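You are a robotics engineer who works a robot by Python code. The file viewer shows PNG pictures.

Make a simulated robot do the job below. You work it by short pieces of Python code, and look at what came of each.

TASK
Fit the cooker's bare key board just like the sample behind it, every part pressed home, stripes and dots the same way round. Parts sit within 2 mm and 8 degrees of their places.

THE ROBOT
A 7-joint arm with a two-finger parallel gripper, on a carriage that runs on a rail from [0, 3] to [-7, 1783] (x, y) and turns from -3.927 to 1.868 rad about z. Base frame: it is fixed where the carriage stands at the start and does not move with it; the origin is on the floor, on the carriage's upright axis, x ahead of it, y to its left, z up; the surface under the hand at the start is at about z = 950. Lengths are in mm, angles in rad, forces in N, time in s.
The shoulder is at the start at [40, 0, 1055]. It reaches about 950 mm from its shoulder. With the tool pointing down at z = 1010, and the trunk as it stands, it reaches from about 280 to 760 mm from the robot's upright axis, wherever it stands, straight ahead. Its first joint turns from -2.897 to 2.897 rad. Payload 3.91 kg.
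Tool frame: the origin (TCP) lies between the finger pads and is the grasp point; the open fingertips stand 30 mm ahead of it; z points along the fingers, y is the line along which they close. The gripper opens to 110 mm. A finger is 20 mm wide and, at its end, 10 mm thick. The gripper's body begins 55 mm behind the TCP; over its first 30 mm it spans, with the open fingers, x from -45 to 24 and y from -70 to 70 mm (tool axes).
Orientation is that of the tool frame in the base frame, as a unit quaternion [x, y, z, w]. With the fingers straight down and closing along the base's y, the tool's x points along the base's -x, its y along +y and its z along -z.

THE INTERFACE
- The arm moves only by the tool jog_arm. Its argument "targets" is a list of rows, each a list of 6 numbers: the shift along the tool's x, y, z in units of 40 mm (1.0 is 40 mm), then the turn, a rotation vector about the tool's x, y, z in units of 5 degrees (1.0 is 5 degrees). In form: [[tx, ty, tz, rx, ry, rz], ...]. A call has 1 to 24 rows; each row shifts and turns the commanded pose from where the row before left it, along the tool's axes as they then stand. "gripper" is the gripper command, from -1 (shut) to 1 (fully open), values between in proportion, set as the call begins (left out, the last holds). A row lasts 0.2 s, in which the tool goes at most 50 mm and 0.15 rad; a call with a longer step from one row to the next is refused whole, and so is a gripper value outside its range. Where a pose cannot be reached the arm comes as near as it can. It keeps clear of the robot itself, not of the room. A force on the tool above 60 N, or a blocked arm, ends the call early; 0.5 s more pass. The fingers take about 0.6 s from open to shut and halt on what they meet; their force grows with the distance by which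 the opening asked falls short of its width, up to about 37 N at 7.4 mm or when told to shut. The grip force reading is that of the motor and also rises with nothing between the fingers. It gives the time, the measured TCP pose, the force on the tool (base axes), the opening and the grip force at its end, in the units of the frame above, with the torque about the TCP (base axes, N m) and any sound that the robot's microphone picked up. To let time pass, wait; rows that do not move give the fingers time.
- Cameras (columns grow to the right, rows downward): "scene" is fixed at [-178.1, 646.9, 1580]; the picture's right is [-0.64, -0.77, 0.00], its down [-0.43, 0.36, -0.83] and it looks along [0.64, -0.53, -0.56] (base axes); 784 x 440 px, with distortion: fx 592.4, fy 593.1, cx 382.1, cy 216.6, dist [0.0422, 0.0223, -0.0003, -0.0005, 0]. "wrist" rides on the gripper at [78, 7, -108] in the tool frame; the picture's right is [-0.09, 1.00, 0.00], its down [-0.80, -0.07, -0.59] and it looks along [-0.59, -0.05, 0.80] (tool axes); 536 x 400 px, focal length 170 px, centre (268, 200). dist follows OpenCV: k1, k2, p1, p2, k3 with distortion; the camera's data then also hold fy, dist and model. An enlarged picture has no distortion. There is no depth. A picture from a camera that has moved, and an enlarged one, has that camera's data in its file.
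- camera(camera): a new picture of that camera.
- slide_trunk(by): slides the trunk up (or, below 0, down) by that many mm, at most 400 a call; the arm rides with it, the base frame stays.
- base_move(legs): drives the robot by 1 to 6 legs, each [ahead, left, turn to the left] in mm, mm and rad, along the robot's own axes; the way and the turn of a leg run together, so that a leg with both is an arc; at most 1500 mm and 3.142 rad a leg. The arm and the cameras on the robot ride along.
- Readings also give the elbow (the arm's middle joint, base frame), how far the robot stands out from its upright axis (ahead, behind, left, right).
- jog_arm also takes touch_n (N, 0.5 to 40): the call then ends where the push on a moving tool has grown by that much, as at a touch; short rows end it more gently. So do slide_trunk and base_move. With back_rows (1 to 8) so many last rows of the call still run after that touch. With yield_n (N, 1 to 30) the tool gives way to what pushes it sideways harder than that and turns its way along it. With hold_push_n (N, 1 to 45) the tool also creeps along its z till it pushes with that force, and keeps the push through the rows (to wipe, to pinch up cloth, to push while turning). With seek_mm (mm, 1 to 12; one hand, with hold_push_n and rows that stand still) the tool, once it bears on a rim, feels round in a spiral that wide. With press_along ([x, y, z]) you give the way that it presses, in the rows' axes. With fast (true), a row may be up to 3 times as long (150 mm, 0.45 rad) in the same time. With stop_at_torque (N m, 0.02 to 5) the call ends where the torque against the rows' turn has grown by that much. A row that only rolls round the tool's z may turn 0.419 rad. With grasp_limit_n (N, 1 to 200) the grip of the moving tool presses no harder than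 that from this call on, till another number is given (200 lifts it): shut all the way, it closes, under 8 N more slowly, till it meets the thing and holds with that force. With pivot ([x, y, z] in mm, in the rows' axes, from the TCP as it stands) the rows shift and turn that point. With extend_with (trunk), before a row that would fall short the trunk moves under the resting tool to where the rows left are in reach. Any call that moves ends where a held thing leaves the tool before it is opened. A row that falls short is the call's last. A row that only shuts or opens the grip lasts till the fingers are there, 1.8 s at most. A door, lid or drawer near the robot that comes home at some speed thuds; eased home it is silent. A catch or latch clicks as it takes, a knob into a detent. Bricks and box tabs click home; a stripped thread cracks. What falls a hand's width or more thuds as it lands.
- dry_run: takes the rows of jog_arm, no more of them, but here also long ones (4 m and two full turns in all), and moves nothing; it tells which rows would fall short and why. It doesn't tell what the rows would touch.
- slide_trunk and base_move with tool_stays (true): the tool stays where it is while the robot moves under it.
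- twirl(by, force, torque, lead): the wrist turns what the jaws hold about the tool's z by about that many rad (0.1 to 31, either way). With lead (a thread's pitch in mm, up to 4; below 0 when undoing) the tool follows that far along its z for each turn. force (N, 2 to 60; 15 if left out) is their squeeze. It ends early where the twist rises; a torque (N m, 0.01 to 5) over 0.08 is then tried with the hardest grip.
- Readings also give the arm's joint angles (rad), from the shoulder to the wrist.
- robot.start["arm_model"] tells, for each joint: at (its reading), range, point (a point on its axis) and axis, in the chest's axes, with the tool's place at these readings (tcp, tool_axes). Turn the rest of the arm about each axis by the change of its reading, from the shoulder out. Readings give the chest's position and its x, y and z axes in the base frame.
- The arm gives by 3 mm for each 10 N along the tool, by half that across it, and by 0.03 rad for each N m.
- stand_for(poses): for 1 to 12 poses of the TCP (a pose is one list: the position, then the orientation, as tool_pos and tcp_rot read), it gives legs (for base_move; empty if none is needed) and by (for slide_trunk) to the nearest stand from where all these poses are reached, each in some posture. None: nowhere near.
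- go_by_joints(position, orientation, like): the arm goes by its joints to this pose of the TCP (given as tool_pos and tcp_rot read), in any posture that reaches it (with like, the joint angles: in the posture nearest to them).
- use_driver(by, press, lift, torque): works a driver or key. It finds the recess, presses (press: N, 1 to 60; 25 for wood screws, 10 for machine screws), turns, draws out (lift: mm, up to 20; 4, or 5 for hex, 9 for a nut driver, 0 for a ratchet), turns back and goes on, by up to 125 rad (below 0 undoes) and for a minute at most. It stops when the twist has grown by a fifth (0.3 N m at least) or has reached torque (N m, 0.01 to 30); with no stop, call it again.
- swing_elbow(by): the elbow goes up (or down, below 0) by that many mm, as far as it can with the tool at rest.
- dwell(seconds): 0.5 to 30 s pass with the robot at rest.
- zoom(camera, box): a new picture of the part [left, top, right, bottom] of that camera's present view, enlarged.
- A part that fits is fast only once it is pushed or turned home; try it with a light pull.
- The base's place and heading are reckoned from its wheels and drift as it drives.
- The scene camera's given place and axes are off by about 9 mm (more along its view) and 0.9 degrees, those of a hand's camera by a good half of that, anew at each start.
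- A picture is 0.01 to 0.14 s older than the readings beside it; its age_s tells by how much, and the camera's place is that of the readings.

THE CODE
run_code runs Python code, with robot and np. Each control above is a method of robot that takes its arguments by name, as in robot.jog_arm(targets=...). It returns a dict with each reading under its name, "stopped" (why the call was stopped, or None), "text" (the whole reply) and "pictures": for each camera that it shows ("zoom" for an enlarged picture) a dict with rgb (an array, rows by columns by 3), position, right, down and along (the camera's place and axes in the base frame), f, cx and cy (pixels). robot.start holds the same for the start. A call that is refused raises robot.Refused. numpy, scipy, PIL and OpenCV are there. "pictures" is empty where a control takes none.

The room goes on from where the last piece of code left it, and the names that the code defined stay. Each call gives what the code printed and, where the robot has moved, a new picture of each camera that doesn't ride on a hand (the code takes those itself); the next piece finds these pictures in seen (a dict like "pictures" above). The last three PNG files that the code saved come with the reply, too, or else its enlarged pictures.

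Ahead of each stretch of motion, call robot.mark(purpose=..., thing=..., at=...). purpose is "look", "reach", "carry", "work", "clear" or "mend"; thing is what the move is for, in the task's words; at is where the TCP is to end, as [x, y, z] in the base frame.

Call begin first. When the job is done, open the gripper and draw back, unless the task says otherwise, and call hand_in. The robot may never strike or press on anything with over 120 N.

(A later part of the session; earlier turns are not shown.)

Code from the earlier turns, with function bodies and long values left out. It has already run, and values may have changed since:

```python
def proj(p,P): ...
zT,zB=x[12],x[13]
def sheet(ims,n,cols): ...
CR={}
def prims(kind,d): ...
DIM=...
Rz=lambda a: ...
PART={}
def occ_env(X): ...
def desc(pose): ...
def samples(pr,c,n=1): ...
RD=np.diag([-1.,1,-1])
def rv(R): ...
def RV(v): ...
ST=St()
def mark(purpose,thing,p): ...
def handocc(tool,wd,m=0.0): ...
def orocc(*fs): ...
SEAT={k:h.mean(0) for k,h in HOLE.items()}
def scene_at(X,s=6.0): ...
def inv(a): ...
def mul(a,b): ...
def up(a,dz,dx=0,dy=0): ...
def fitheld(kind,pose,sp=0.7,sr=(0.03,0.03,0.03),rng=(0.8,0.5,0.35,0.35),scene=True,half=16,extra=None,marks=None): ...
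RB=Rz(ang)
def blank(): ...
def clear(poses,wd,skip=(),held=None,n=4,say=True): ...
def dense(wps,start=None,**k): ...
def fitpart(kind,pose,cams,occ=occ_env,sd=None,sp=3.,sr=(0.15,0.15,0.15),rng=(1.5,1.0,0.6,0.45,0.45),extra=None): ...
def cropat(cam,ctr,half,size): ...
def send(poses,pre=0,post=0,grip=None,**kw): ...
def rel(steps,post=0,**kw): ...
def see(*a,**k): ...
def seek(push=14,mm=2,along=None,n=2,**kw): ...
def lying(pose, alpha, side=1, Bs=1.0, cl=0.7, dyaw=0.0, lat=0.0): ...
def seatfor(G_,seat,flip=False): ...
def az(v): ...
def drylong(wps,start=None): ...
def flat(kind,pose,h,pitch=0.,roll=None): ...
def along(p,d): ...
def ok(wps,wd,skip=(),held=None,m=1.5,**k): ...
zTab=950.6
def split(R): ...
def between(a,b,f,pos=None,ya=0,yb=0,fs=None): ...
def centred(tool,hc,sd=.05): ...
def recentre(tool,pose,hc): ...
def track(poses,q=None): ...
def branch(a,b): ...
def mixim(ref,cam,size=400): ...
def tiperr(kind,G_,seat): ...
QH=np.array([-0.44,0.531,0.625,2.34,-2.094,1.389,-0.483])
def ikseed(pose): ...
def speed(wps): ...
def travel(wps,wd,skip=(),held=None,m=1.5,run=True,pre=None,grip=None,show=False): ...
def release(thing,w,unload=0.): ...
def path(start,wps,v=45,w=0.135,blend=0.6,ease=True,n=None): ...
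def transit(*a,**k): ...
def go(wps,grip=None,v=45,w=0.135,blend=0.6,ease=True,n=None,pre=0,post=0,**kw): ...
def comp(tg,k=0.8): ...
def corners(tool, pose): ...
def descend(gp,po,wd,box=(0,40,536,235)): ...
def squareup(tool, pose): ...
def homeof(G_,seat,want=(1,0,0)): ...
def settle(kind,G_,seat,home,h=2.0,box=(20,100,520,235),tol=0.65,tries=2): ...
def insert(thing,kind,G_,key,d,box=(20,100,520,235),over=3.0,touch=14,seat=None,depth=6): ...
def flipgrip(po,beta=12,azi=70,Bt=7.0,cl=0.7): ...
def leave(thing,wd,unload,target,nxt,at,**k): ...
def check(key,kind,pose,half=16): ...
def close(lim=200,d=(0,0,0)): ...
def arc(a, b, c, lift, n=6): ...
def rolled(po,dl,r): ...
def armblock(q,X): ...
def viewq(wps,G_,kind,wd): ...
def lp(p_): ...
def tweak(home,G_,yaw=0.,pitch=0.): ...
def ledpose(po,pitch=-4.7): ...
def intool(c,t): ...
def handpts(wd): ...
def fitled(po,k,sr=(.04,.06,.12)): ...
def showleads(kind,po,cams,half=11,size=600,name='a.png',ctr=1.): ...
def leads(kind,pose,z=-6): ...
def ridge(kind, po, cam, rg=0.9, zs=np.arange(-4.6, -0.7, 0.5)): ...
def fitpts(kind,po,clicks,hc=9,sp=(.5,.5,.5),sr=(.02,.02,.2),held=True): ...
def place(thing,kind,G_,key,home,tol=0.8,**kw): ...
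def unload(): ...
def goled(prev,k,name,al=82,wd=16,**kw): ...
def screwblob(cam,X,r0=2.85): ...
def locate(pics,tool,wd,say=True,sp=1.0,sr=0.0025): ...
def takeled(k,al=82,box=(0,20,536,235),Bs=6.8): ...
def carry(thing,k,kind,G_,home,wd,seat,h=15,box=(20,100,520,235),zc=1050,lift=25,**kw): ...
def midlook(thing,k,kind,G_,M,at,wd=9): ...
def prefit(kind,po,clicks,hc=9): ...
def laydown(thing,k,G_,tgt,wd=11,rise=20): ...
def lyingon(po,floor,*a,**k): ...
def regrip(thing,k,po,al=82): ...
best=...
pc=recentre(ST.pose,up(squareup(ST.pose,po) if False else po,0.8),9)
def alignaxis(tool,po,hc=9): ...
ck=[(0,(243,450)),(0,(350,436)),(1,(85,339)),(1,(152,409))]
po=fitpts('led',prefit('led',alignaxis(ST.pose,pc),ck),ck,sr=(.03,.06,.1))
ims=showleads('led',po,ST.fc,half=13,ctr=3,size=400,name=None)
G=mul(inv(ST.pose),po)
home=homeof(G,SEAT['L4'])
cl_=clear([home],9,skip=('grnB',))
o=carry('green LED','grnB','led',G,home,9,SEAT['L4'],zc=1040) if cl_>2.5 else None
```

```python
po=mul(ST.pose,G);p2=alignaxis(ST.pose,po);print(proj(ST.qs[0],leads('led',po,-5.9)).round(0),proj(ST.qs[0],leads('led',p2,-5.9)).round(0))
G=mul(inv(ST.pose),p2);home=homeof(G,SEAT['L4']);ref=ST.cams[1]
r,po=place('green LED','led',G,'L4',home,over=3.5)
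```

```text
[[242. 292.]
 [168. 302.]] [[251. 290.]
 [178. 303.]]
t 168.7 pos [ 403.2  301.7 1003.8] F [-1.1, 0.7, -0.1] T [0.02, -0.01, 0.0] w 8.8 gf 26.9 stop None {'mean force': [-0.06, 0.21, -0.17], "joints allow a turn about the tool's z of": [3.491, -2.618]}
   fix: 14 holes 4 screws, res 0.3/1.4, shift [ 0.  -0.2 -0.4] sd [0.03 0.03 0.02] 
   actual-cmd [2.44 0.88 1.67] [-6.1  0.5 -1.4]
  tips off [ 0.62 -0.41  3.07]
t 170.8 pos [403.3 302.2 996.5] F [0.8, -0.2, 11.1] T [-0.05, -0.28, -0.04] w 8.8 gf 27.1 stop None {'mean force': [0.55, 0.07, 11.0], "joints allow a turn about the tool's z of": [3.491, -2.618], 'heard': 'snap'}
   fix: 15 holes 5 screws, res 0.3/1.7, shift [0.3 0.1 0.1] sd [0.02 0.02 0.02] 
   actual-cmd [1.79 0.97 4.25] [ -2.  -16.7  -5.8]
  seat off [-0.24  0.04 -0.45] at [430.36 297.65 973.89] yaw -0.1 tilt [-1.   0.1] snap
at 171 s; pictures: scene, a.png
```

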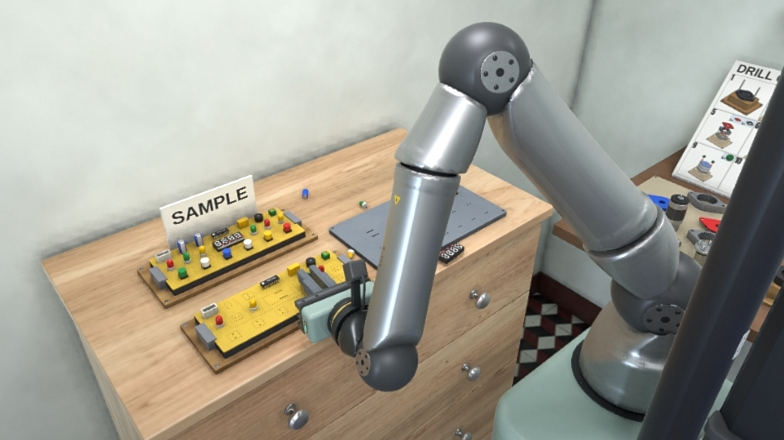

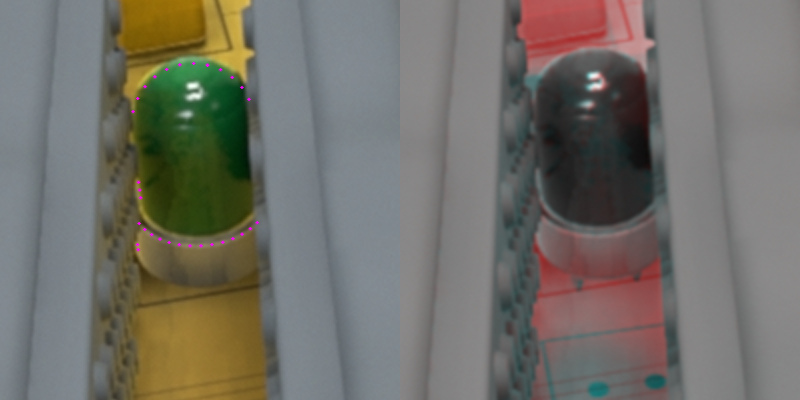

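```python
PART['grnB'][1]=(np.r_[po[0][:2],zB],RB);ST.done.append('L4')
def unload(): return float(np.clip(ST.r.get('mean force',ST.r['ft_force'])[2]*0.36,0,5))
gp=(np.array([462.8,192.7,zTab+1.8+30]),Rz(-np.pi/2)@RD);clear([gp],26,n=5)
if leave('green LED',15,unload()+.2,up(gp,14),'yellow LED',gp[0],zc=1045,lift=28,drop=18):
    po=PART['yelB'][1];see(box=(0,20,536,235),near=po[0]+po[1]@[0,0,6],say=False)
    c=ST.cams[1];sheet(showleads('led',po,[c],half=20,ctr=5,size=500,name=None)+[check('L4','led',PART['grnB'][1])],'a.png',3)
```

```text
clear: finger-table 1.9@0, finger-tray 2.7@0, finger-holder 2.8@0, finger-yelB 3.0@0, finger-clampR 11.8@0
w 0.25 max joint step [0.03 0.04 0.03 0.08 0.15 0.11 0.16] end q [-0.15  0.36  0.34  1.92 -0.15  0.89  2.13]
clear: finger-grnB 1.9@0, finger-redA 4.2@0, finger-yelB 5.7@65, finger-holder 6.4@65
22 rows; every row is in reach
t 171.5 pos [401.5 301.3 995.6] F [-0.5, 0.4, 0.1] T [0.03, -0.01, 0.03] w 14.8 gf 0.1 stop None {'mean force': [-0.06, 0.25, 0.33], "joints allow a turn about the tool's z of": [3.491, -2.618]}
t 176.4 pos [463.4 192.3 999.1] F [0.2, -0.1, 0.9] T [0.0, -0.01, 0.03] w 14.8 gf 0.0 stop None {'mean force': [-0.14, 0.32, 0.07], "joints allow a turn about the tool's z of": [1.047, -5.934]}
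q [-0.168, 0.356, 0.309, 1.906, -0.131, 0.901, 2.112]
   fix: 8 holes 6 screws, res 0.5/1.8, shift [-0.6  0.8 -0.2] sd [0.03 0.03 0.06] 
   actual-cmd [2.07 0.38 3.28] [ 2.6  1.  -1.4]
L4 seated [-0.24  0.14  0.09] at [430.36 297.75 974.43] yaw 0.2 tilt [ 0.1 -0.1]
at 176 s; pictures: scene, a.png
```

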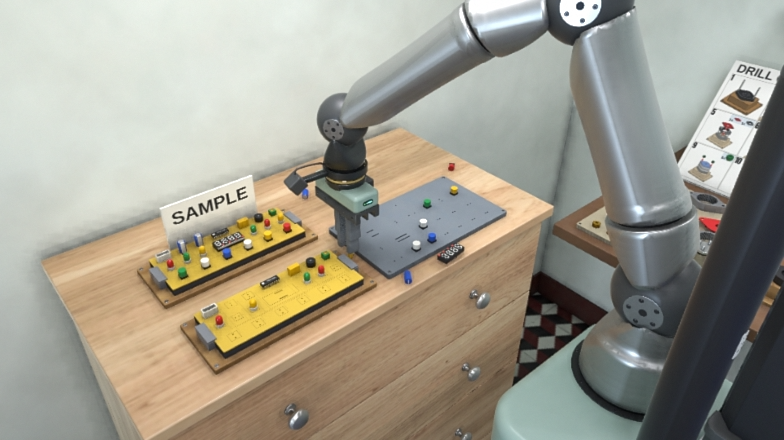

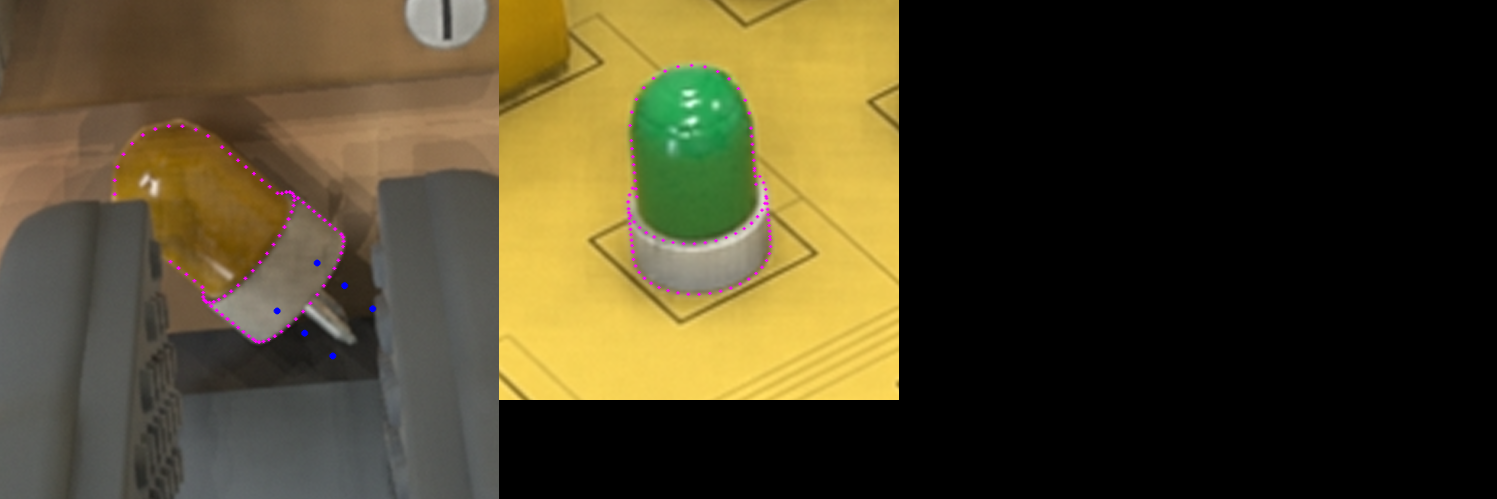

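```python
q0=ST.qs[0];tw=np.array([(73,293),(99,318)],float);qw=CR['yelB'][1]
sc_=[]
for a_ in np.arange(-90,90,2.):
    p_=(po[0],po[1]@Rz(np.radians(a_)));A_=proj(q0,leads('led',p_,-5.9));B_=proj(qw,leads('led',p_,-5.9))
    sc_.append((np.abs(A_-[354,341]).sum()/12+min(np.abs(B_-tw).sum(),np.abs(B_[::-1]-tw).sum())/9,a_))
po=(po[0],po[1]@Rz(np.radians(min(sc_)[1])));print(min(sc_),desc(po));PART['yelB'][1]=po
L=np.vstack([samples(pr_:=prims('led',DIM['led']),np.array([0,0,300.]))[0]@po[1].T+po[0],leads('led',po,-6.2)]);print('x extent',L[:,0].min(),L[:,0].max())
gp=(np.array([(L[:,0].min()+L[:,0].max())/2,192.7,zTab+1.8+30]),gp[1]);clear([gp],25)
tg=comp(gp,.9);r=go([up(tg,12),up(tg,5),tg],v=6,post=2,touch_n=4,grip=25);ST.aim=gp
see(box=(0,20,536,235),near=po[0]+po[1]@[0,0,6]);ims=showleads('led',po,[ST.cams[1]],half=20,ctr=5,size=500,name=None)
if not r['stopped']:
    close(7);see(box=(0,20,536,235),near=po[0]+po[1]@[0,0,6],say=False);ims+=[cropat(c,po[0]+po[1]@[0,0,5],20,500)['rgb'] for c in(ST.cams[1],scene_at(po[0]))]
sheet(ims,'a.png',3)
```

```text
(np.float64(4.756382492798052), np.float64(84.0)) at [466.36 186.67 956.36] top-azimuth 133.4 pitch -3.6 roll(y up) 77.3
code15:14: RuntimeWarning: divide by zero encountered in scalar divide
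  v=c[:2]-o;D=np.linalg.norm(v);a0=np.arctan2(v[1],v[0]);da=np.arccos(np.clip(r/D,-1,1))
code15:19: RuntimeWarning: invalid value encountered in divide
  _,o,r,z=q;C=np.array([*o,z]);v=c-C;v/=np.linalg.norm(v);e1=np.cross(v,[0,0,1.]);e1/=np.linalg.norm(e1);e2=np.cross(e1,v)
x extent nan nan
clear: 
Traceback (most recent call last):
  File "code106", line 10, in <module>
    tg=comp(gp,.9);r=go([up(tg,12),up(tg,5),tg],v=6,post=2,touch_n=4,grip=25);ST.aim=gp
                     ~~^^^^^^^^^^^^^^^^^^^^^^^^^^^^^^^^^^^^^^^^^^^^^^^^^^^^^^
  File "code55", line 20, in go
    ST.aim=tuple(wps[-1][:2]);return send(path(ST.cmd,wps,v,w,blend,ease,n),pre,post,grip,**kw)
                                          ~~~~^^^^^^^^^^^^^^^^^^^^^^^^^^^^^
  File "code55", line 9, in path
    N=n or max(1,int(np.ceil(L+(1.2 if ease and L>0.6 else 0))))
                 ~~~^^^^^^^^^^^^^^^^^^^^^^^^^^^^^^^^^^^^^^^^^^^
ValueError: cannot convert float NaN to integer
at 176 s; pictures: none, as the robot has not moved
```

```python
L=np.vstack([samples(pr_,po[1].T@np.array([0,0,300.]))[0]@po[1].T+po[0],leads('led',po,-6.2)]);print('x extent',L[:,0].min(),L[:,0].max())
gp=(np.array([(L[:,0].min()+L[:,0].max())/2,192.7,zTab+1.8+30]),gp[1])
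if clear([gp],24.5)>1.5:
    tg=comp(gp,.9);r=go([up(tg,12),up(tg,5),tg],v=6,post=2,touch_n=4,grip=24.5);ST.aim=gp
    see(box=(0,20,536,235),near=po[0]+po[1]@[0,0,6]);ims=showleads('led',po,[ST.cams[1]],half=20,ctr=5,size=500,name=None)
    if not r['stopped']:
        close(7);see(box=(0,20,536,235),near=po[0]+po[1]@[0,0,6],say=False);ims+=[cropat(c,po[0]+po[1]@[0,0,5],20,500)['rgb'] for c in(ST.cams[1],scene_at(po[0]))]
    sheet(ims,'a.png',3)
```

```text
x extent 452.7785309041539 470.9009431227083
clear: finger-table 1.9@0, finger-tray 2.7@0, finger-yelB 2.8@0, finger-holder 2.8@0
t 178.0 pos [462.5 192.9 981.5] F [0.1, -0.3, 1.1] T [0.02, -0.01, 0.01] w 24.5 gf 0.1 stop None {'mean force': [-0.25, 0.17, 0.38], "joints allow a turn about the tool's z of": [1.047, -5.934]}
   fix: 7 holes 5 screws, res 0.4/1.7, shift [-0.9  0.6 -0.3] sd [0.02 0.02 0.05] 
tool [461.47 193.17 980.59] off aim [-0.37  0.47 -1.81] [ 0.0022  0.0002 -0.0005]
   actual-cmd [1.5  0.81 1.14] [ 3.3  0.6 -1.1]
t 179.8 pos [461.5 193.2 980.5] F [0.4, 0.0, -0.1] T [0.03, 0.02, 0.0] w 10.1 gf 14.4 stop None {'mean force': [0.11, -0.15, 0.19], "joints allow a turn about the tool's z of": [1.047, -5.934]}
   fix: 7 holes 5 screws, res 0.5/1.7, shift [-1.   0.6 -0.2] sd [0.02 0.02 0.05] 
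   actual-cmd [1.46 0.83 1.13] [ 2.7  0.5 -0.9]
at 180 s; pictures: scene, a.png
```

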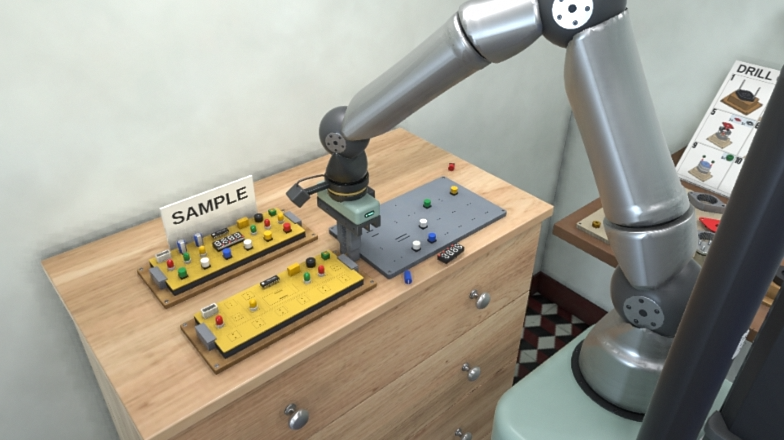

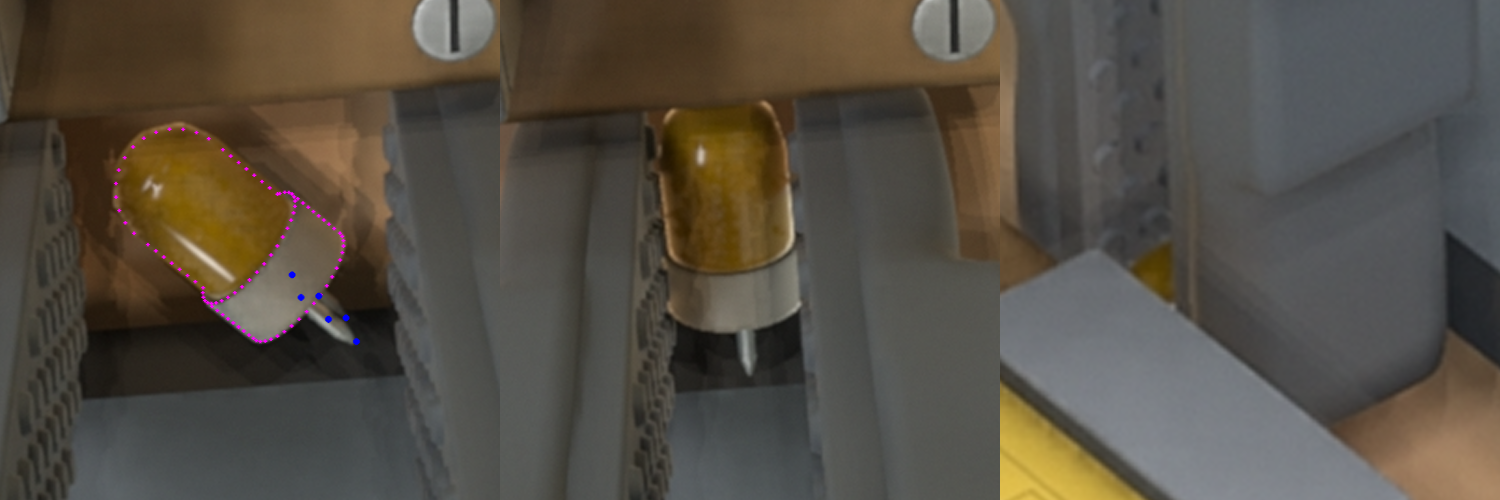

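```python
pc=(np.array([ST.pose[0][0],187.2,957.0]),Rz(np.radians(90-133.4))@po[1]);ST.fc=[ST.cams[1]]
_,p2,_,e=fitpart('led',recentre(ST.pose,pc,3),ST.fc,orocc(occ_env,handocc(ST.pose,10.1,.5)),sp=(.2,1.5,.5),sr=(.02,.02,.2),rng=(1.3,.8,.5,.4));print(desc(p2),e);ims=showleads('led',p2,ST.fc,half=15,ctr=4,size=400,name=None)
G=mul(inv(ST.pose),p2);ref=ST.cams[1]
po=laydown('yellow LED','yelB',G,(461,158))
ST.fc=[ST.cams[1],scene_at(po[0])];sheet(ims+showleads('led',po,ST.fc,half=15,ctr=4,size=400,name=None),'a.png',3)
```

```text
at [461.41 186.77 957.23] top-azimuth 90.6 pitch -2.3 roll(y up) 73.1 (0.004615860348947969, [54])
w 0.135 max joint step [0.03 0.02 0.   0.02 0.01 0.02 0.04] end q [-0.12  0.33  0.29  1.97 -0.12  0.86  2.05]
clear: finger-clampR 12.2@0, held-clampR 15.2@0, held-board 21.5@0, finger-board 22.4@0
5 rows; every row is in reach
t 181.3 pos [459.3 163.6 991.8] F [0.5, -0.1, 0.2] T [-0.01, -0.01, 0.02] w 10.1 gf 13.9 stop None {'mean force': [-0.28, -0.17, -0.01], "joints allow a turn about the tool's z of": [1.047, -5.934]}
q [-0.122, 0.328, 0.288, 1.969, -0.117, 0.862, 2.044]
t 182.5 pos [459.7 162.7 990. ] F [0.3, 0.0, 0.7] T [0.02, -0.02, 0.01] w 10.1 gf 14.2 stop stopped in row 3: the force on the tool changed by as much as was asked; the commanded pose now lies on the row's line, as far along as the tool got {"joints allow a turn about the tool's z of": [1.047, -5.934], 'stopped in row 3': "the force on the tool changed by as much as was asked; the commanded pose now lies on the row's line, as far along as the tool got"}
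   fix: 6 holes 5 screws, res 0.6/1.6, shift [-0.5  0.5  0. ] sd [0.04 0.03 0.06] 
command re-based
at [460.86 156.07 967.21] top-azimuth 90.6 pitch -2.3 roll(y up) 73.1 fingertips over tray 0.15
at 182 s; pictures: scene, a.png
```

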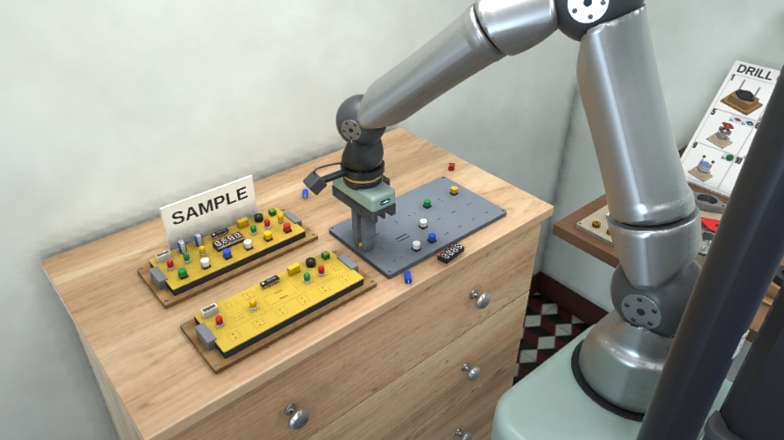

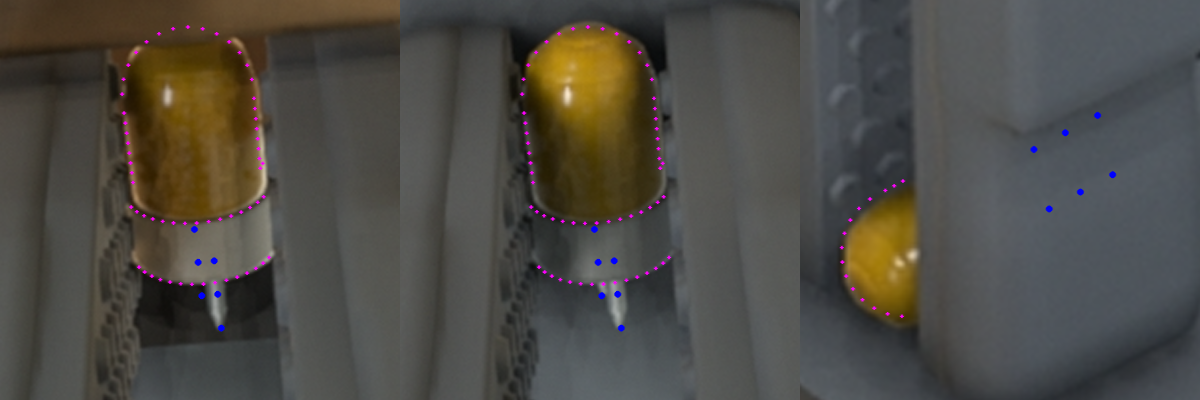

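```python
release('yellow LED',18.0);see(box=(0,20,536,235),near=po[0]+po[1]@[0,0,5],say=False)
po=fitheld('led',flat('led',po,zT+5.9,np.radians(-4.5)),sp=(1.5,.8,.1),sr=(.04,.04,.2),rng=(1.5,.9,.6,.4));PART['yelB'][1]=po;ims=showleads('led',po,ST.fc,half=15,ctr=4,size=400,name=None)
gp=lyingon(po,zT,78,Bs=6.8,cl=0.0);s0=ST.cmd;dv=rv(s0[1].T@gp[1])
wps=[((s0[0]+gp[0])/2+[0,0,2.2],s0[1]@RV(dv/2)),up(gp,1.0)];mark('reach','yellow LED',gp[0])
if clear(dense(wps,s0,v=8,w=.07),18)>0.1:
    go(wps,v=8,w=.07,post=2);see(box=(0,20,536,235),near=po[0]+po[1]@[0,0,5],say=False)
    po=fitheld('led',po,sp=(1,.5,.1),sr=(.04,.04,.1),rng=(1.0,.6,.4));print(corners(ST.pose,po));ims+=showleads('led',po,ST.fc,half=15,ctr=4,size=400,name=None)
sheet(ims,'a.png',4)
```

```text
t 182.8 pos [460.8 162.5 990.6] F [-0.4, 0.0, 0.2] T [-0.01, 0.03, 0.04] w 18.3 gf 0.2 stop None {'mean force': [-0.09, 0.07, 0.27], "joints allow a turn about the tool's z of": [1.047, -5.934]}
   fix: 6 holes 5 screws, res 0.6/1.8, shift [-0.6  0.6  0. ] sd [0.04 0.03 0.06] 
   actual-cmd [-0.08  0.01  0.04] [-0.2 -0.2  0.1]
led at [460.8  155.75 966.41] top-azimuth 88.9 pitch -5.1 roll(y up) 75.5 moved [-0.06 -0.32  0.11] [-0.6 -2.3 -1.5] 0.004 [100, 20]
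clear: finger-tray 0.3@0, finger-yelB 3.4@5, finger-table 10.2@0, finger-holder 22.7@17
t 184.5 pos [461.5 182.2 994.1] F [-0.9, 0.2, -0.4] T [0.0, -0.01, 0.02] w 18.3 gf 0.0 stop None {'mean force': [0.0, -0.4, 0.37], "joints allow a turn about the tool's z of": [0.698, -5.934]}
   fix: 6 holes 3 screws, res 0.3/1.0, shift [-0.2  0.9 -0.6] sd [0.03 0.02 0.05] 
   actual-cmd [-0.31  1.37  0.52] [-6.5  0.4  1.5]
led at [460.71 155.9  966.51] top-azimuth 89.1 pitch -3.7 roll(y up) 83.9 moved [-0.09  0.16  0.09] [ 1.2 -8.4  0.9] 0.006 [94, 9]
s [27.18  7.75] height [11.32 17.31] lateral 0.20
at 185 s; pictures: scene, a.png
```

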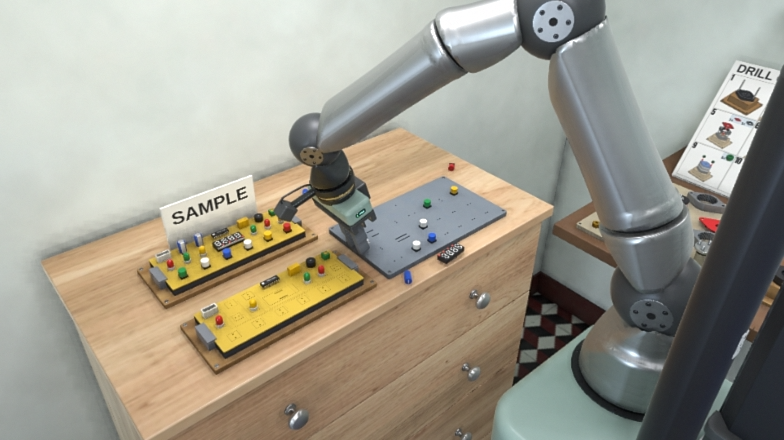

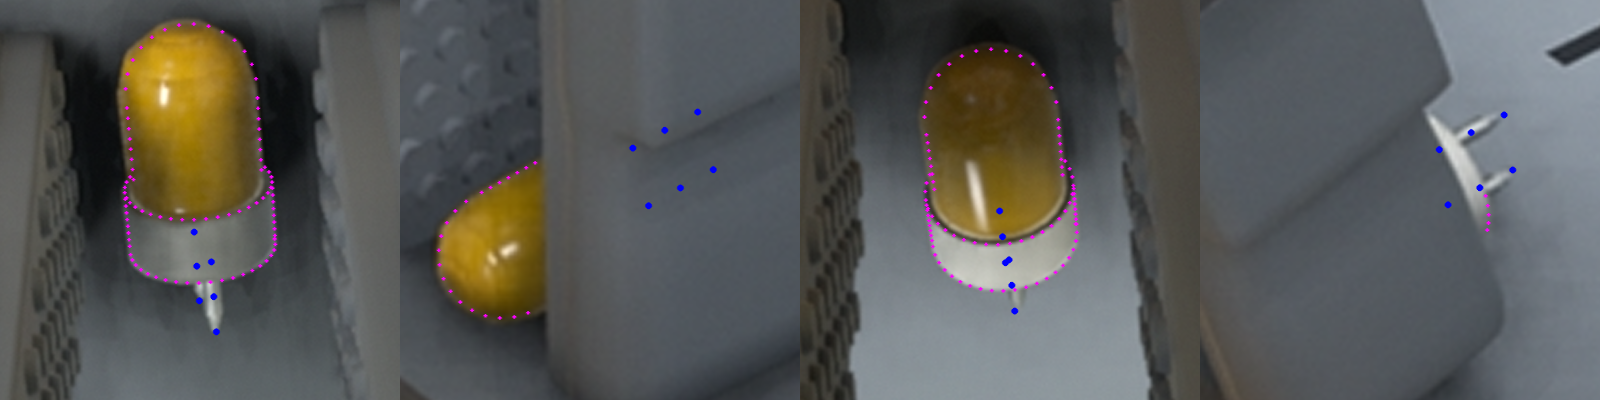

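```python
PART['yelB'][1]=po
r=rel([(0,-0.6,-1.2),(0,0,-0.7),(0,0,-0.5)],post=2,touch_n=2.0);see(box=(0,20,536,235),near=po[0]+po[1]@[0,0,6],say=False);print(corners(ST.pose,po))
close(30);see(box=(0,20,536,235),near=po[0]+po[1]@[0,0,6],say=False);ST.fc=[ST.cams[1],scene_at(po[0])]
pc=recentre(ST.pose,alignaxis(ST.pose,up(po,0.5)),9);print(corners(ST.pose,pc));showleads('led',pc,ST.fc,half=13,ctr=3);ref=ST.cams[1]
```

```text
t 185.9 pos [461.  182.8 991. ] F [-0.8, 0.0, -0.3] T [0.02, 0.01, -0.01] w 18.3 gf 0.0 stop stopped in row 4: the force on the tool changed by as much as was asked; the commanded pose now lies on the row's line, as far along as the tool got {"joints allow a turn about the tool's z of": [0.698, -5.934], 'stopped in row 4': "the force on the tool changed by as much as was asked; the commanded pose now lies on the row's line, as far along as the tool got"}
   fix: 6 holes 3 screws, res 0.3/1.3, shift [-0.2  0.8 -0.6] sd [0.03 0.02 0.05] 
command re-based
s [26.85  7.42] height [ 9.23 15.21] lateral -0.39
t 186.4 pos [461.5 181.8 991.5] F [0.0, 1.1, 0.3] T [0.02, 0.0, 0.03] w 8.3 gf 22.9 stop None {'mean force': [-0.04, -0.04, 0.35], "joints allow a turn about the tool's z of": [0.698, -5.934]}
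   fix: 6 holes 3 screws, res 0.2/1.1, shift [-0.6  0.6 -0.9] sd [0.03 0.02 0.05] 
   actual-cmd [0.04 0.01 0.02] [-0.  0.  0.]
s [26.89  7.46] height [ 9.24 15.23] lateral 0.05
at 186 s; pictures: scene, a.png
```

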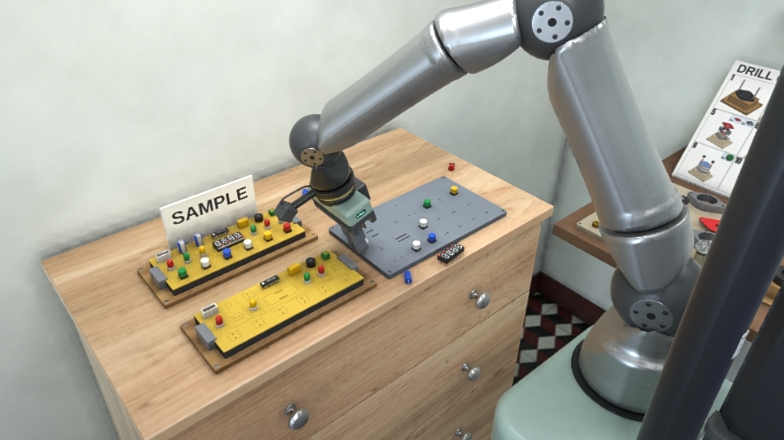

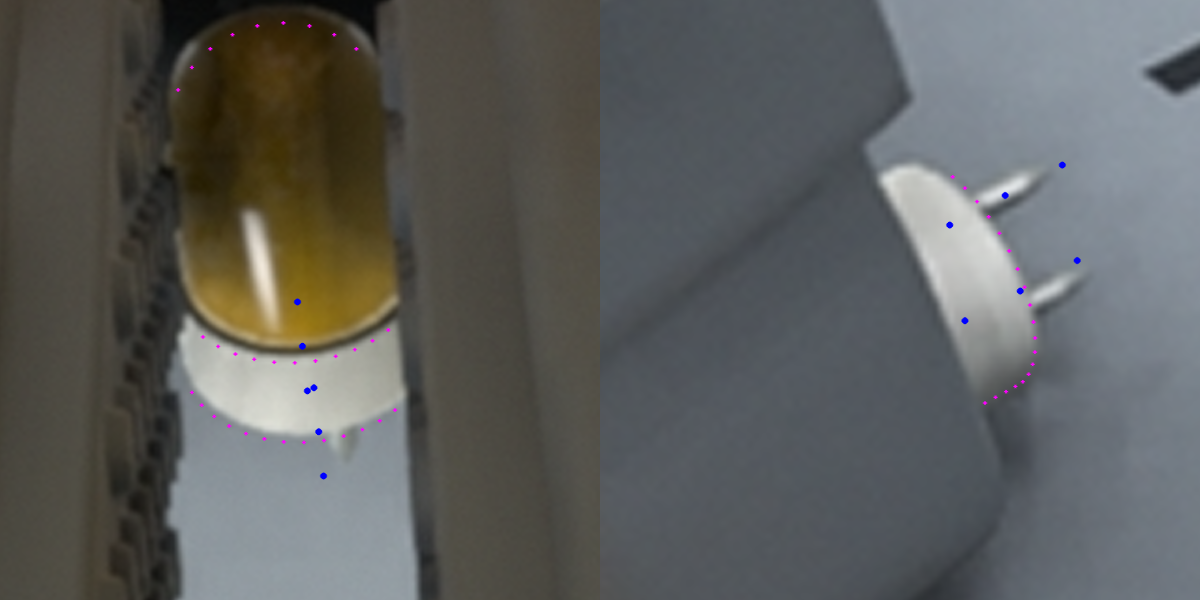

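```python
import inspect
blank()
```

```text
at 186 s; pictures: z.png
```

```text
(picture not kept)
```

```python
blank()
```

```text
at 186 s; pictures: z.png
```

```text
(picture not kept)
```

```python
print(DIM)
blank()
```

```text
{'led': [5.48, 5.25, 4.74, 12.9], 'btn': [5.8, 4.4, 6.42, 13.7], 'cap': [5.93, 20.5, 4.6, 21], 'buz': [np.float64(7.851822428200657), np.float64(9.830939244169285)], 'trim': [np.float64(5.163507152031505), np.float64(5.256451175412849), np.float64(9.508632672573805)], 'film': [4.05, 9.25, 15.0], 'conn': [np.float64(5.155626354380375), np.float64(11.096187193947182), np.float64(11.119378387432159), np.float64(3.3650190205931194), np.float64(9.370884835344038)], 'ic': [4.3, 14.86, 3.55, 7.72], 'disp': [9.9, 24.65, 0.4, 8.85]}
at 186 s; pictures: z.png
```

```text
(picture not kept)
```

```python
ck=[(0,(346,463)),(1,(451,167)),(1,(489,269))]
po=fitpts('led',prefit('led',pc,ck),ck,sr=(.03,.06,.1))
showleads('led',po,ST.fc,half=13,ctr=3)
G=mul(inv(ST.pose),po)
print(G[0].round(2),G[1].round(3))
for f in (False,True):
    h=seatfor(G,SEAT['L6'],f);print(f,h[0].round(1),h[1].round(3))
print(ST.r['joint angles'], QH)
print({k:np.round(v,1).tolist() for k,v in SEAT.items()})
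```

```text
prefit [ 0.04 -0.23 -0.32  0.39] [-0.4  0.2 -0.4 -0.4  0.3  0.6]
at [461.3  155.58 966.48] top-azimuth 89.5 pitch -4.5 roll(y up) 64.4 moved [ 0.09 -0.09 -0.21]
s [27.25  7.75] height [ 9.24 15.23] lateral 0.14
[-17.56   0.18  31.69] [[-0.103 -0.198  0.975]
 [-0.902  0.432 -0.008]
 [-0.42  -0.88  -0.223]]
False [442.4 268.1 998.6] [[-0.102 -0.904 -0.416]
 [-0.198  0.428 -0.882]
 [ 0.975 -0.008 -0.223]]
True [419.3 219.3 998.6] [[ 0.102  0.904  0.416]
 [ 0.198 -0.428  0.882]
 [ 0.975 -0.008 -0.223]]
[-0.354, 0.419, 0.208, 1.852, -0.386, 1.08, 2.358] [-0.44   0.531  0.625  2.34  -2.094  1.389 -0.483]
{'conn': [459.9, 444.5, 974.3], 'cap1': [460.1, 412.5, 974.3], 'cap2': [460.2, 383.6, 974.3], 'film': [460.5, 301.7, 974.3], 'buz': [460.7, 270.8, 974.3], 'trim': [460.8, 242.8, 974.3], 'L1': [430.0, 445.3, 974.3], 'L2': [430.1, 418.4, 974.3], 'L3': [430.2, 391.4, 974.3], 'L4': [430.6, 297.6, 974.3], 'L5': [430.7, 270.6, 974.3], 'L6': [430.8, 243.7, 974.3], 'B1': [399.0, 439.2, 974.3], 'B2': [399.2, 401.3, 974.3], 'B3': [399.3, 363.3, 974.3], 'B4': [399.5, 325.4, 974.3], 'B5': [399.7, 287.5, 974.3], 'B6': [399.8, 249.5, 974.3], 't1': [397.5, -76.6, 960.4], 't2': [397.4, -41.8, 960.4], 't3': [397.3, -6.9, 960.4], 't4': [397.1, 27.8, 960.4], 't5': [437.9, -72.2, 960.4], 't6': [437.7, -31.2, 960.4], 't7': [437.5, 7.3, 960.4], 't8': [436.9, 143.9, 960.4], 't9': [481.7, -40.0, 960.4], 't10': [481.3, 34.7, 960.4], 't11': [481.2, 73.3, 960.4], 't12': [522.9, 35.3, 960.4], 'ic': [462.3, 344.7, 974.3], 'disp': [431.4, 344.5, 974.3]}
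at 186 s; pictures: a.png
```

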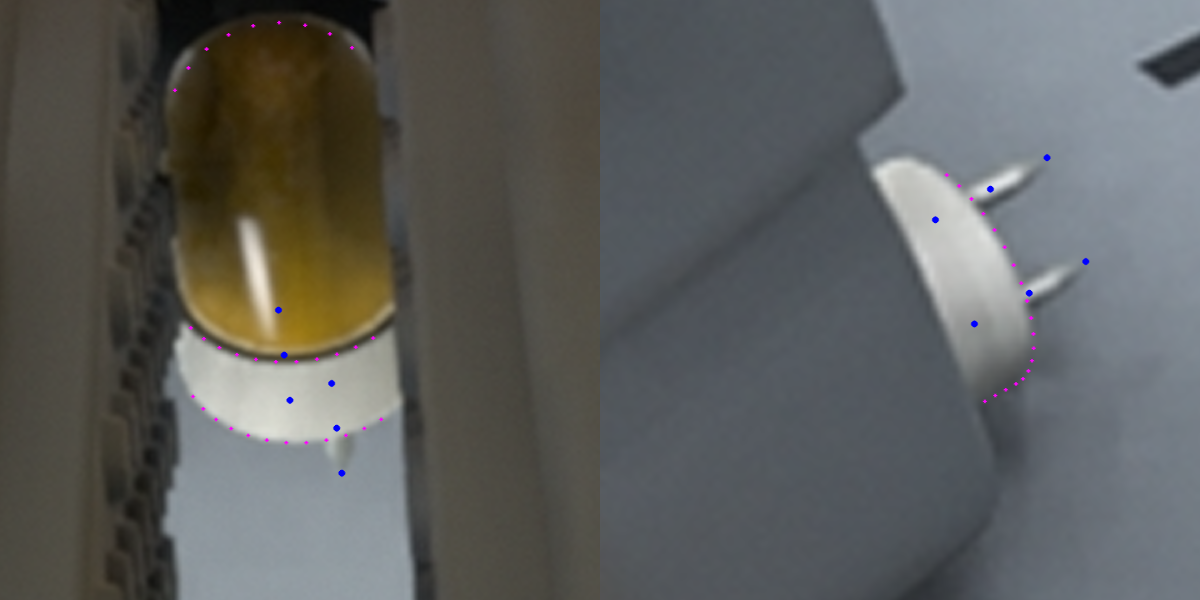

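```python
home=homeof(G,SEAT['L6'],(0,1,0));print(home[0].round(1),home[1].round(3))
clear([up(home,h) for h in (15,8,4,0,-1)],8.3,skip=('yelB',),n=8)
qb=ikseed(home);print(qb.round(2))
wps=transit(ST.cmd,up(home,15),zc=1050,lift=25,drop=20)
print([w[0].round(0) for w in wps])
travel(wps,8.3,skip=('yelB','tray'),held=('led',G),run=False,show=True)
print(robot.start['arm_model'])
blank()
```

```text
[419.3 219.3 998.6] [[ 0.102  0.904  0.416]
 [ 0.198 -0.428  0.882]
 [ 0.975 -0.008 -0.223]]
clear: finger-clampR 6.1@4, body-tray 6.3@4, finger-board 6.7@4, body-capB 8.9@4, finger-trim 11.4@4, body-wbtn2 12.2@4, wrist-wbtn2 14.9@4, body-table 16.2@4
[ 0.26  0.44  0.42  2.53 -4.2   1.09  0.1 ]
[array([ 462.,  182., 1016.]), array([ 456.,  186., 1033.]), array([ 451.,  191., 1041.]), array([ 446.,  196., 1047.]), array([ 440.,  201., 1050.]), array([ 435.,  205., 1051.]), array([ 430.,  210., 1050.]), array([ 425.,  215., 1045.]), array([ 419.,  219., 1034.]), array([ 419.,  219., 1014.])]
[[-0.35  0.41  0.21  1.85 -0.38  1.1   2.35]
 [-0.36  0.39  0.21  1.83 -0.4   1.14  2.33]
 [-0.41  0.39  0.22  1.84 -0.53  1.19  2.26]
 [-0.47  0.39  0.23  1.87 -0.69  1.23  2.17]
 [-0.52  0.39  0.25  1.91 -0.85  1.27  2.07]
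 [-0.57  0.39  0.26  1.97 -1.    1.31  1.97]
 [-0.61  0.39  0.26  2.03 -1.15  1.33  1.85]
 [-0.64  0.39  0.27  2.11 -1.29  1.36  1.73]
 [-0.66  0.39  0.26  2.19 -1.44  1.37  1.61]
 [-0.68  0.38  0.26  2.27 -1.6   1.38  1.49]
 [-0.69  0.37  0.24  2.36 -1.77  1.38  1.36]
 [-0.7   0.35  0.22  2.45 -1.95  1.39  1.23]
 [-0.69  0.33  0.18  2.53 -2.16  1.38  1.1 ]
 [-0.67  0.32  0.13  2.61 -2.4   1.37  0.97]
 [-0.63  0.29  0.06  2.66 -2.68  1.36  0.84]
 [-0.58  0.27 -0.02  2.69 -2.99  1.33  0.71]
 [-0.52  0.26 -0.1   2.69 -3.32  1.3   0.59]
 [-0.46  0.26 -0.17  2.66 -3.65  1.26  0.49]
 [-0.41  0.28 -0.23  2.6  -3.97  1.26  0.4 ]
 [-0.39  0.31 -0.27  2.54 -4.19  1.26  0.34]
 [-0.38  0.35 -0.27  2.53 -4.21  1.28  0.3 ]
 [-0.38  0.37 -0.27  2.53 -4.2   1.3   0.29]]
w 0.28 max joint step [0.06 0.04 0.08 0.09 0.33 0.05 0.13] end q [-0.38  0.37 -0.27  2.53 -4.2   1.3   0.29]
clear: held-board 8.7@65, finger-table 12.0@0, held-table 12.8@0, held-clampR 14.1@65
22 rows; would fall short: row 14, 15, 16, 17, 18, 19, 20, 21, 22 (row 14: joint 4 at its end (1 is at the shoulder); short by 3.0 mm and 0.14 rad; another posture of the arm reaches the last pose; with extend_with the robot looks for a place from which the rows are in reach)
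{'at': [0.11537, -0.04957, 0.06021, 1.66452, 0.00297, 1.52646, -0.0555], 'range': [[-2.86234, 2.86234], [-1.46608, 2.05949], [-2.56563, 2.56563], [0.03491, 2.56563], [-2.86234, 2.86234], [-2.00713, 2.00713], [-3.00197, 3.00197]], 'point': [[40.0, 0.0, -160.0], [40.0, 0.0, 0.0], [34.4, 0.7, 113.9], [59.0, 0.1, 381.4], [175.6, -6.3, 414.1], [419.7, -19.8, 403.3], [419.7, -19.8, 333.3]], 'axis': [[0.0, 0.0, -1.0], [0.1152, 0.9933, 0.0], [-0.0493, 0.0057, 0.9988], [0.0553, 0.9985, -0.003], [0.9975, -0.0554, -0.0442], [0.0554, 0.9985, 0.0], [0.0001, -0.0001, -1.0]], 'slides': [False, False, False, False, False, False, False], 'tcp': [419.8, -19.8, 198.3], 'tool_axes': [[-1.0, 0.0, -0.0001], [0.0, 1.0, -0.0001], [0.0001, -0.0001, -1.0]]}
at 186 s; pictures: scene, z.png
```

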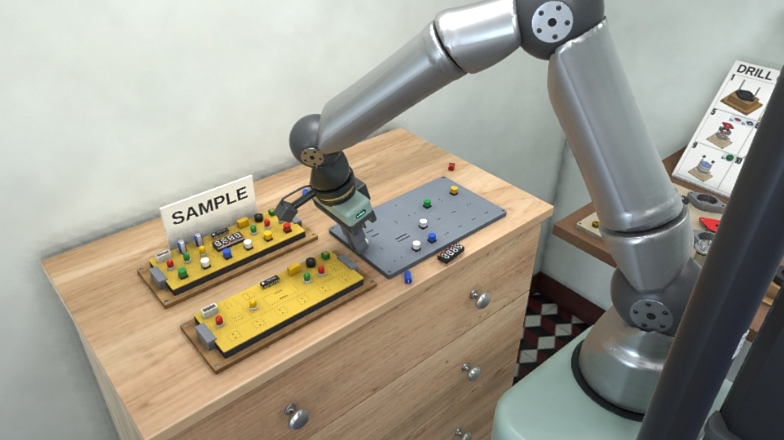

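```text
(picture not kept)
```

```python
qb=ikseed(home);qb[4]+=2*np.pi
wps=transit(ST.cmd,up(home,15),zc=1050,lift=25,drop=20,qb=qb)
travel(wps,8.3,skip=('yelB','tray'),held=('led',G),run=False,show=True)
print(drylong(wps+[up(home,-3)]))
print(ST.r['text'])
blank()
```

```text
[[-0.35  0.41  0.21  1.85 -0.38  1.1   2.35]
 [-0.34  0.39  0.22  1.82 -0.36  1.14  2.32]
 [-0.29  0.4   0.24  1.78 -0.26  1.19  2.21]
 [-0.23  0.42  0.27  1.74 -0.15  1.26  2.09]
 [-0.17  0.44  0.29  1.7  -0.05  1.32  1.99]
 [-0.11  0.46  0.32  1.68  0.05  1.36  1.9 ]
 [-0.06  0.48  0.34  1.67  0.15  1.4   1.82]
 [ 0.    0.49  0.37  1.68  0.25  1.41  1.74]
 [ 0.06  0.5   0.39  1.69  0.36  1.42  1.67]
 [ 0.12  0.5   0.42  1.73  0.46  1.4   1.58]
 [ 0.19  0.51  0.44  1.78  0.57  1.38  1.5 ]
 [ 0.25  0.5   0.47  1.84  0.69  1.34  1.4 ]
 [ 0.3   0.49  0.5   1.92  0.81  1.29  1.29]
 [ 0.36  0.48  0.52  2.    0.94  1.23  1.17]
 [ 0.41  0.46  0.55  2.09  1.08  1.17  1.04]
 [ 0.46  0.44  0.58  2.18  1.23  1.12  0.89]
 [ 0.49  0.42  0.61  2.27  1.41  1.06  0.73]
 [ 0.51  0.4   0.63  2.36  1.61  1.02  0.56]
 [ 0.51  0.37  0.65  2.45  1.83  0.99  0.37]
 [ 0.48  0.38  0.66  2.52  2.02  0.99  0.2 ]
 [ 0.47  0.42  0.65  2.53  2.07  0.99  0.13]
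 [ 0.46  0.44  0.64  2.53  2.08  1.    0.1 ]]
w 0.135 max joint step [0.06 0.04 0.03 0.09 0.22 0.07 0.19] end q [0.46 0.44 0.64 2.53 2.08 1.   0.1 ]
clear: held-board 8.7@65, finger-table 12.0@0, held-table 12.8@0, held-clampR 14.1@65
22 rows; every row is in reach
every row is in reach
clock: 186.4
tool_pos: [461.0, 182.8, 991.1]
tcp_rot: [0.705, 0.693, -0.108, 0.106]
ft_force: [0.0, 1.1, 0.3]
mean force: [-0.04, -0.04, 0.35]
torque: [0.02, 0.0, 0.03]
gripper_width: 8.3
finger_force: 22.9
joint angles: [-0.354, 0.419, 0.208, 1.852, -0.386, 1.08, 2.358]
elbow: [213.7, 71.4, 1388.8]
joints allow a turn about the tool's z of: [0.698, -5.934]
trunk travel left (down, up): [-500.0, 90.0]
robot x, y, heading: [-0.7, -1.3, 0.001]
stands out: [520.0, 209.0, 1994.0, 209.0]
chest position: [-0.4, -0.8, 1056.7]
chest axes: [[1.0, 0.0, 0.0], [0.0, 1.0, 0.0], [0.0, 0.0, 1.0]]
at 186 s; pictures: scene, z.png
```

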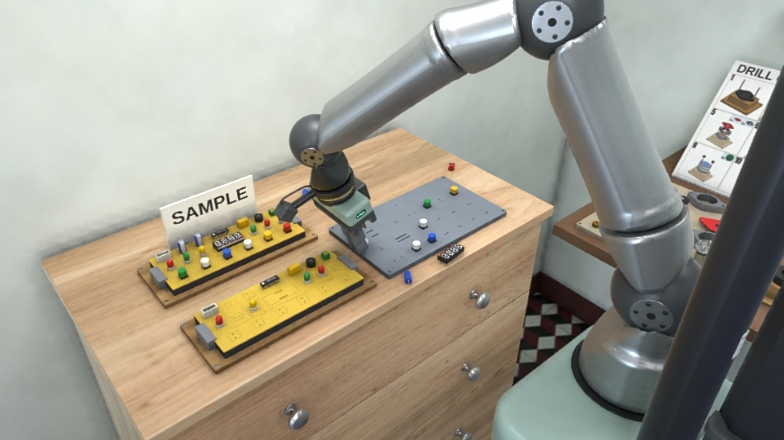

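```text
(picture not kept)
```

```python
ims=carry('yellow LED','yelB','led',G,home,8.3,SEAT['L6'],qb=qb) if False else None
wps=transit(ST.cmd,up(home,15),zc=1050,lift=25,drop=20,qb=qb);mark('carry','yellow LED',home[0])
if travel(wps,8.3,skip=('yelB','tray'),held=('led',G)):
    see(box=(20,100,520,235),near=mul(ST.pose,G)[0]+[0,0,4]);p_=mul(ST.pose,G);print('tips',tiperr('led',G,SEAT['L6']).round(2),ST.good)
    ST.fc=[ST.cams[1],scene_at(p_[0])]
    sheet(showleads('led',p_,ST.fc,half=13,ctr=3,size=500,name=None)+[mixim(ref,ST.cams[1],500)],'a.png',3)
    print(ST.r['text'])
```

```text
w 0.135 max joint step [0.06 0.04 0.03 0.09 0.22 0.07 0.19] end q [0.46 0.44 0.64 2.53 2.08 1.   0.1 ]
clear: held-board 8.7@65, finger-table 12.0@0, held-table 12.8@0, held-clampR 14.1@65
22 rows; every row is in reach
t 191.6 pos [ 420.4  214.9 1013.7] F [0.2, -0.6, 0.2] T [0.01, -0.01, -0.03] w 8.3 gf 28.1 stop None {'mean force': [-0.29, -0.02, -0.13], "joints allow a turn about the tool's z of": [4.014, -3.142]}
q [0.445, 0.428, 0.614, 2.529, 2.065, 1.012, 0.113]
   fix: 11 holes 4 screws, res 0.4/2.5, shift [-0.1 -0.   0.8] sd [0.06 0.06 0.1 ] 
tool [ 419.12  216.53 1014.34] off aim [-0.14 -2.77  0.77] [-0.     -0.0027 -0.0009]
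   actual-cmd [-0.14 -2.77  0.77] [-0.  -2.7 -0.9]
tips [-0.03 -2.78  9.85] True
clock: 191.6
tool_pos: [419.8, 215.9, 1013.3]
tcp_rot: [0.662, 0.416, 0.526, -0.336]
ft_force: [0.2, -0.6, 0.2]
mean force: [-0.29, -0.02, -0.13]
torque: [0.01, -0.01, -0.03]
gripper_width: 8.3
finger_force: 28.1
joint angles: [0.445, 0.428, 0.614, 2.529, 2.065, 1.012, 0.113]
elbow: [215.8, -57.5, 1387.4]
joints allow a turn about the tool's z of: [4.014, -3.142]
trunk travel left (down, up): [-500.0, 90.0]
robot x, y, heading: [-0.8, -1.3, 0.001]
stands out: [450.0, 209.0, 1994.0, 209.0]
chest position: [-0.2, -0.9, 1056.4]
chest axes: [[1.0, 0.0, -0.0002], [0.0, 1.0, 0.0001], [0.0002, -0.0001, 1.0]]
at 192 s; pictures: scene, a.png
```

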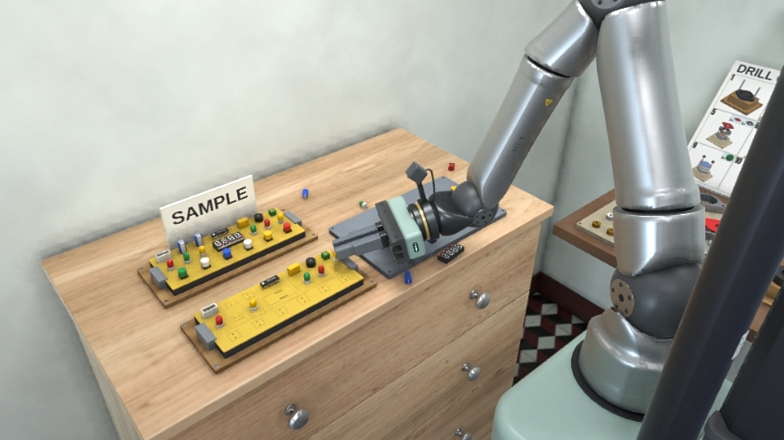

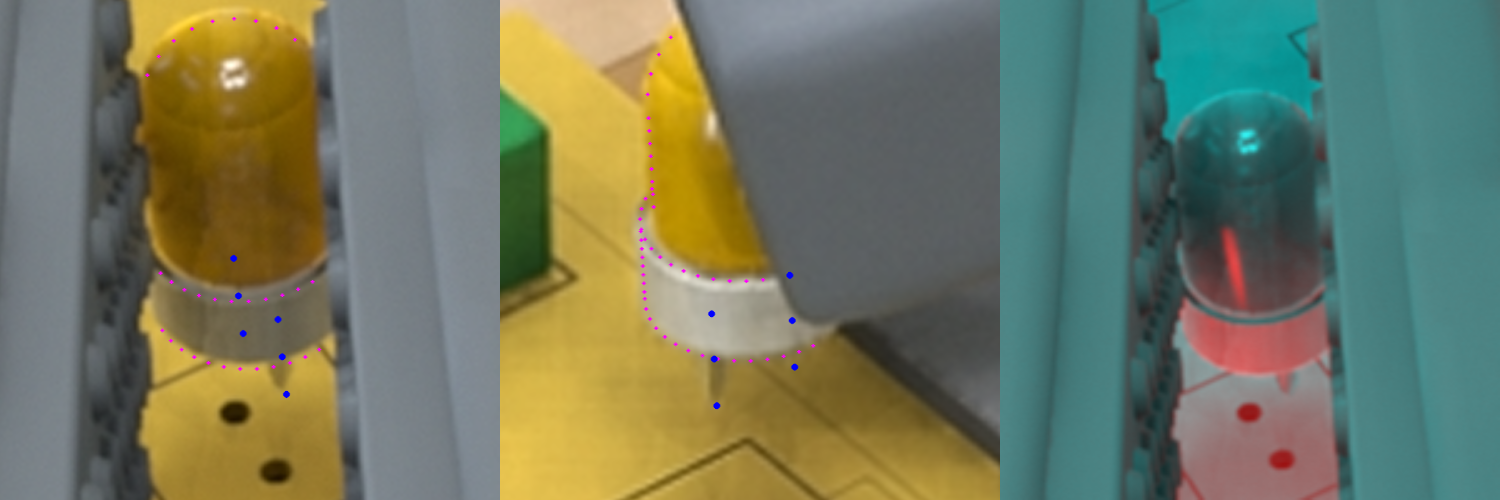

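```python
p_=mul(ST.pose,G)
ims=[]
for c in ST.fc:
    q=cropat(c,p_[0]+p_[1]@[0,0,-2],8,600);ims.append(q['rgb'])
    print(proj(q,leads('led',p_,-5.9)).round(0))
ST.qs=[cropat(c,p_[0]+p_[1]@[0,0,-2],8,600) for c in ST.fc]
sheet(ims,'a.png',2)
```

```text
[[267. 337.]
 [354. 459.]]
[[235. 449.]
 [387. 374.]]
at 192 s; pictures: a.png
```

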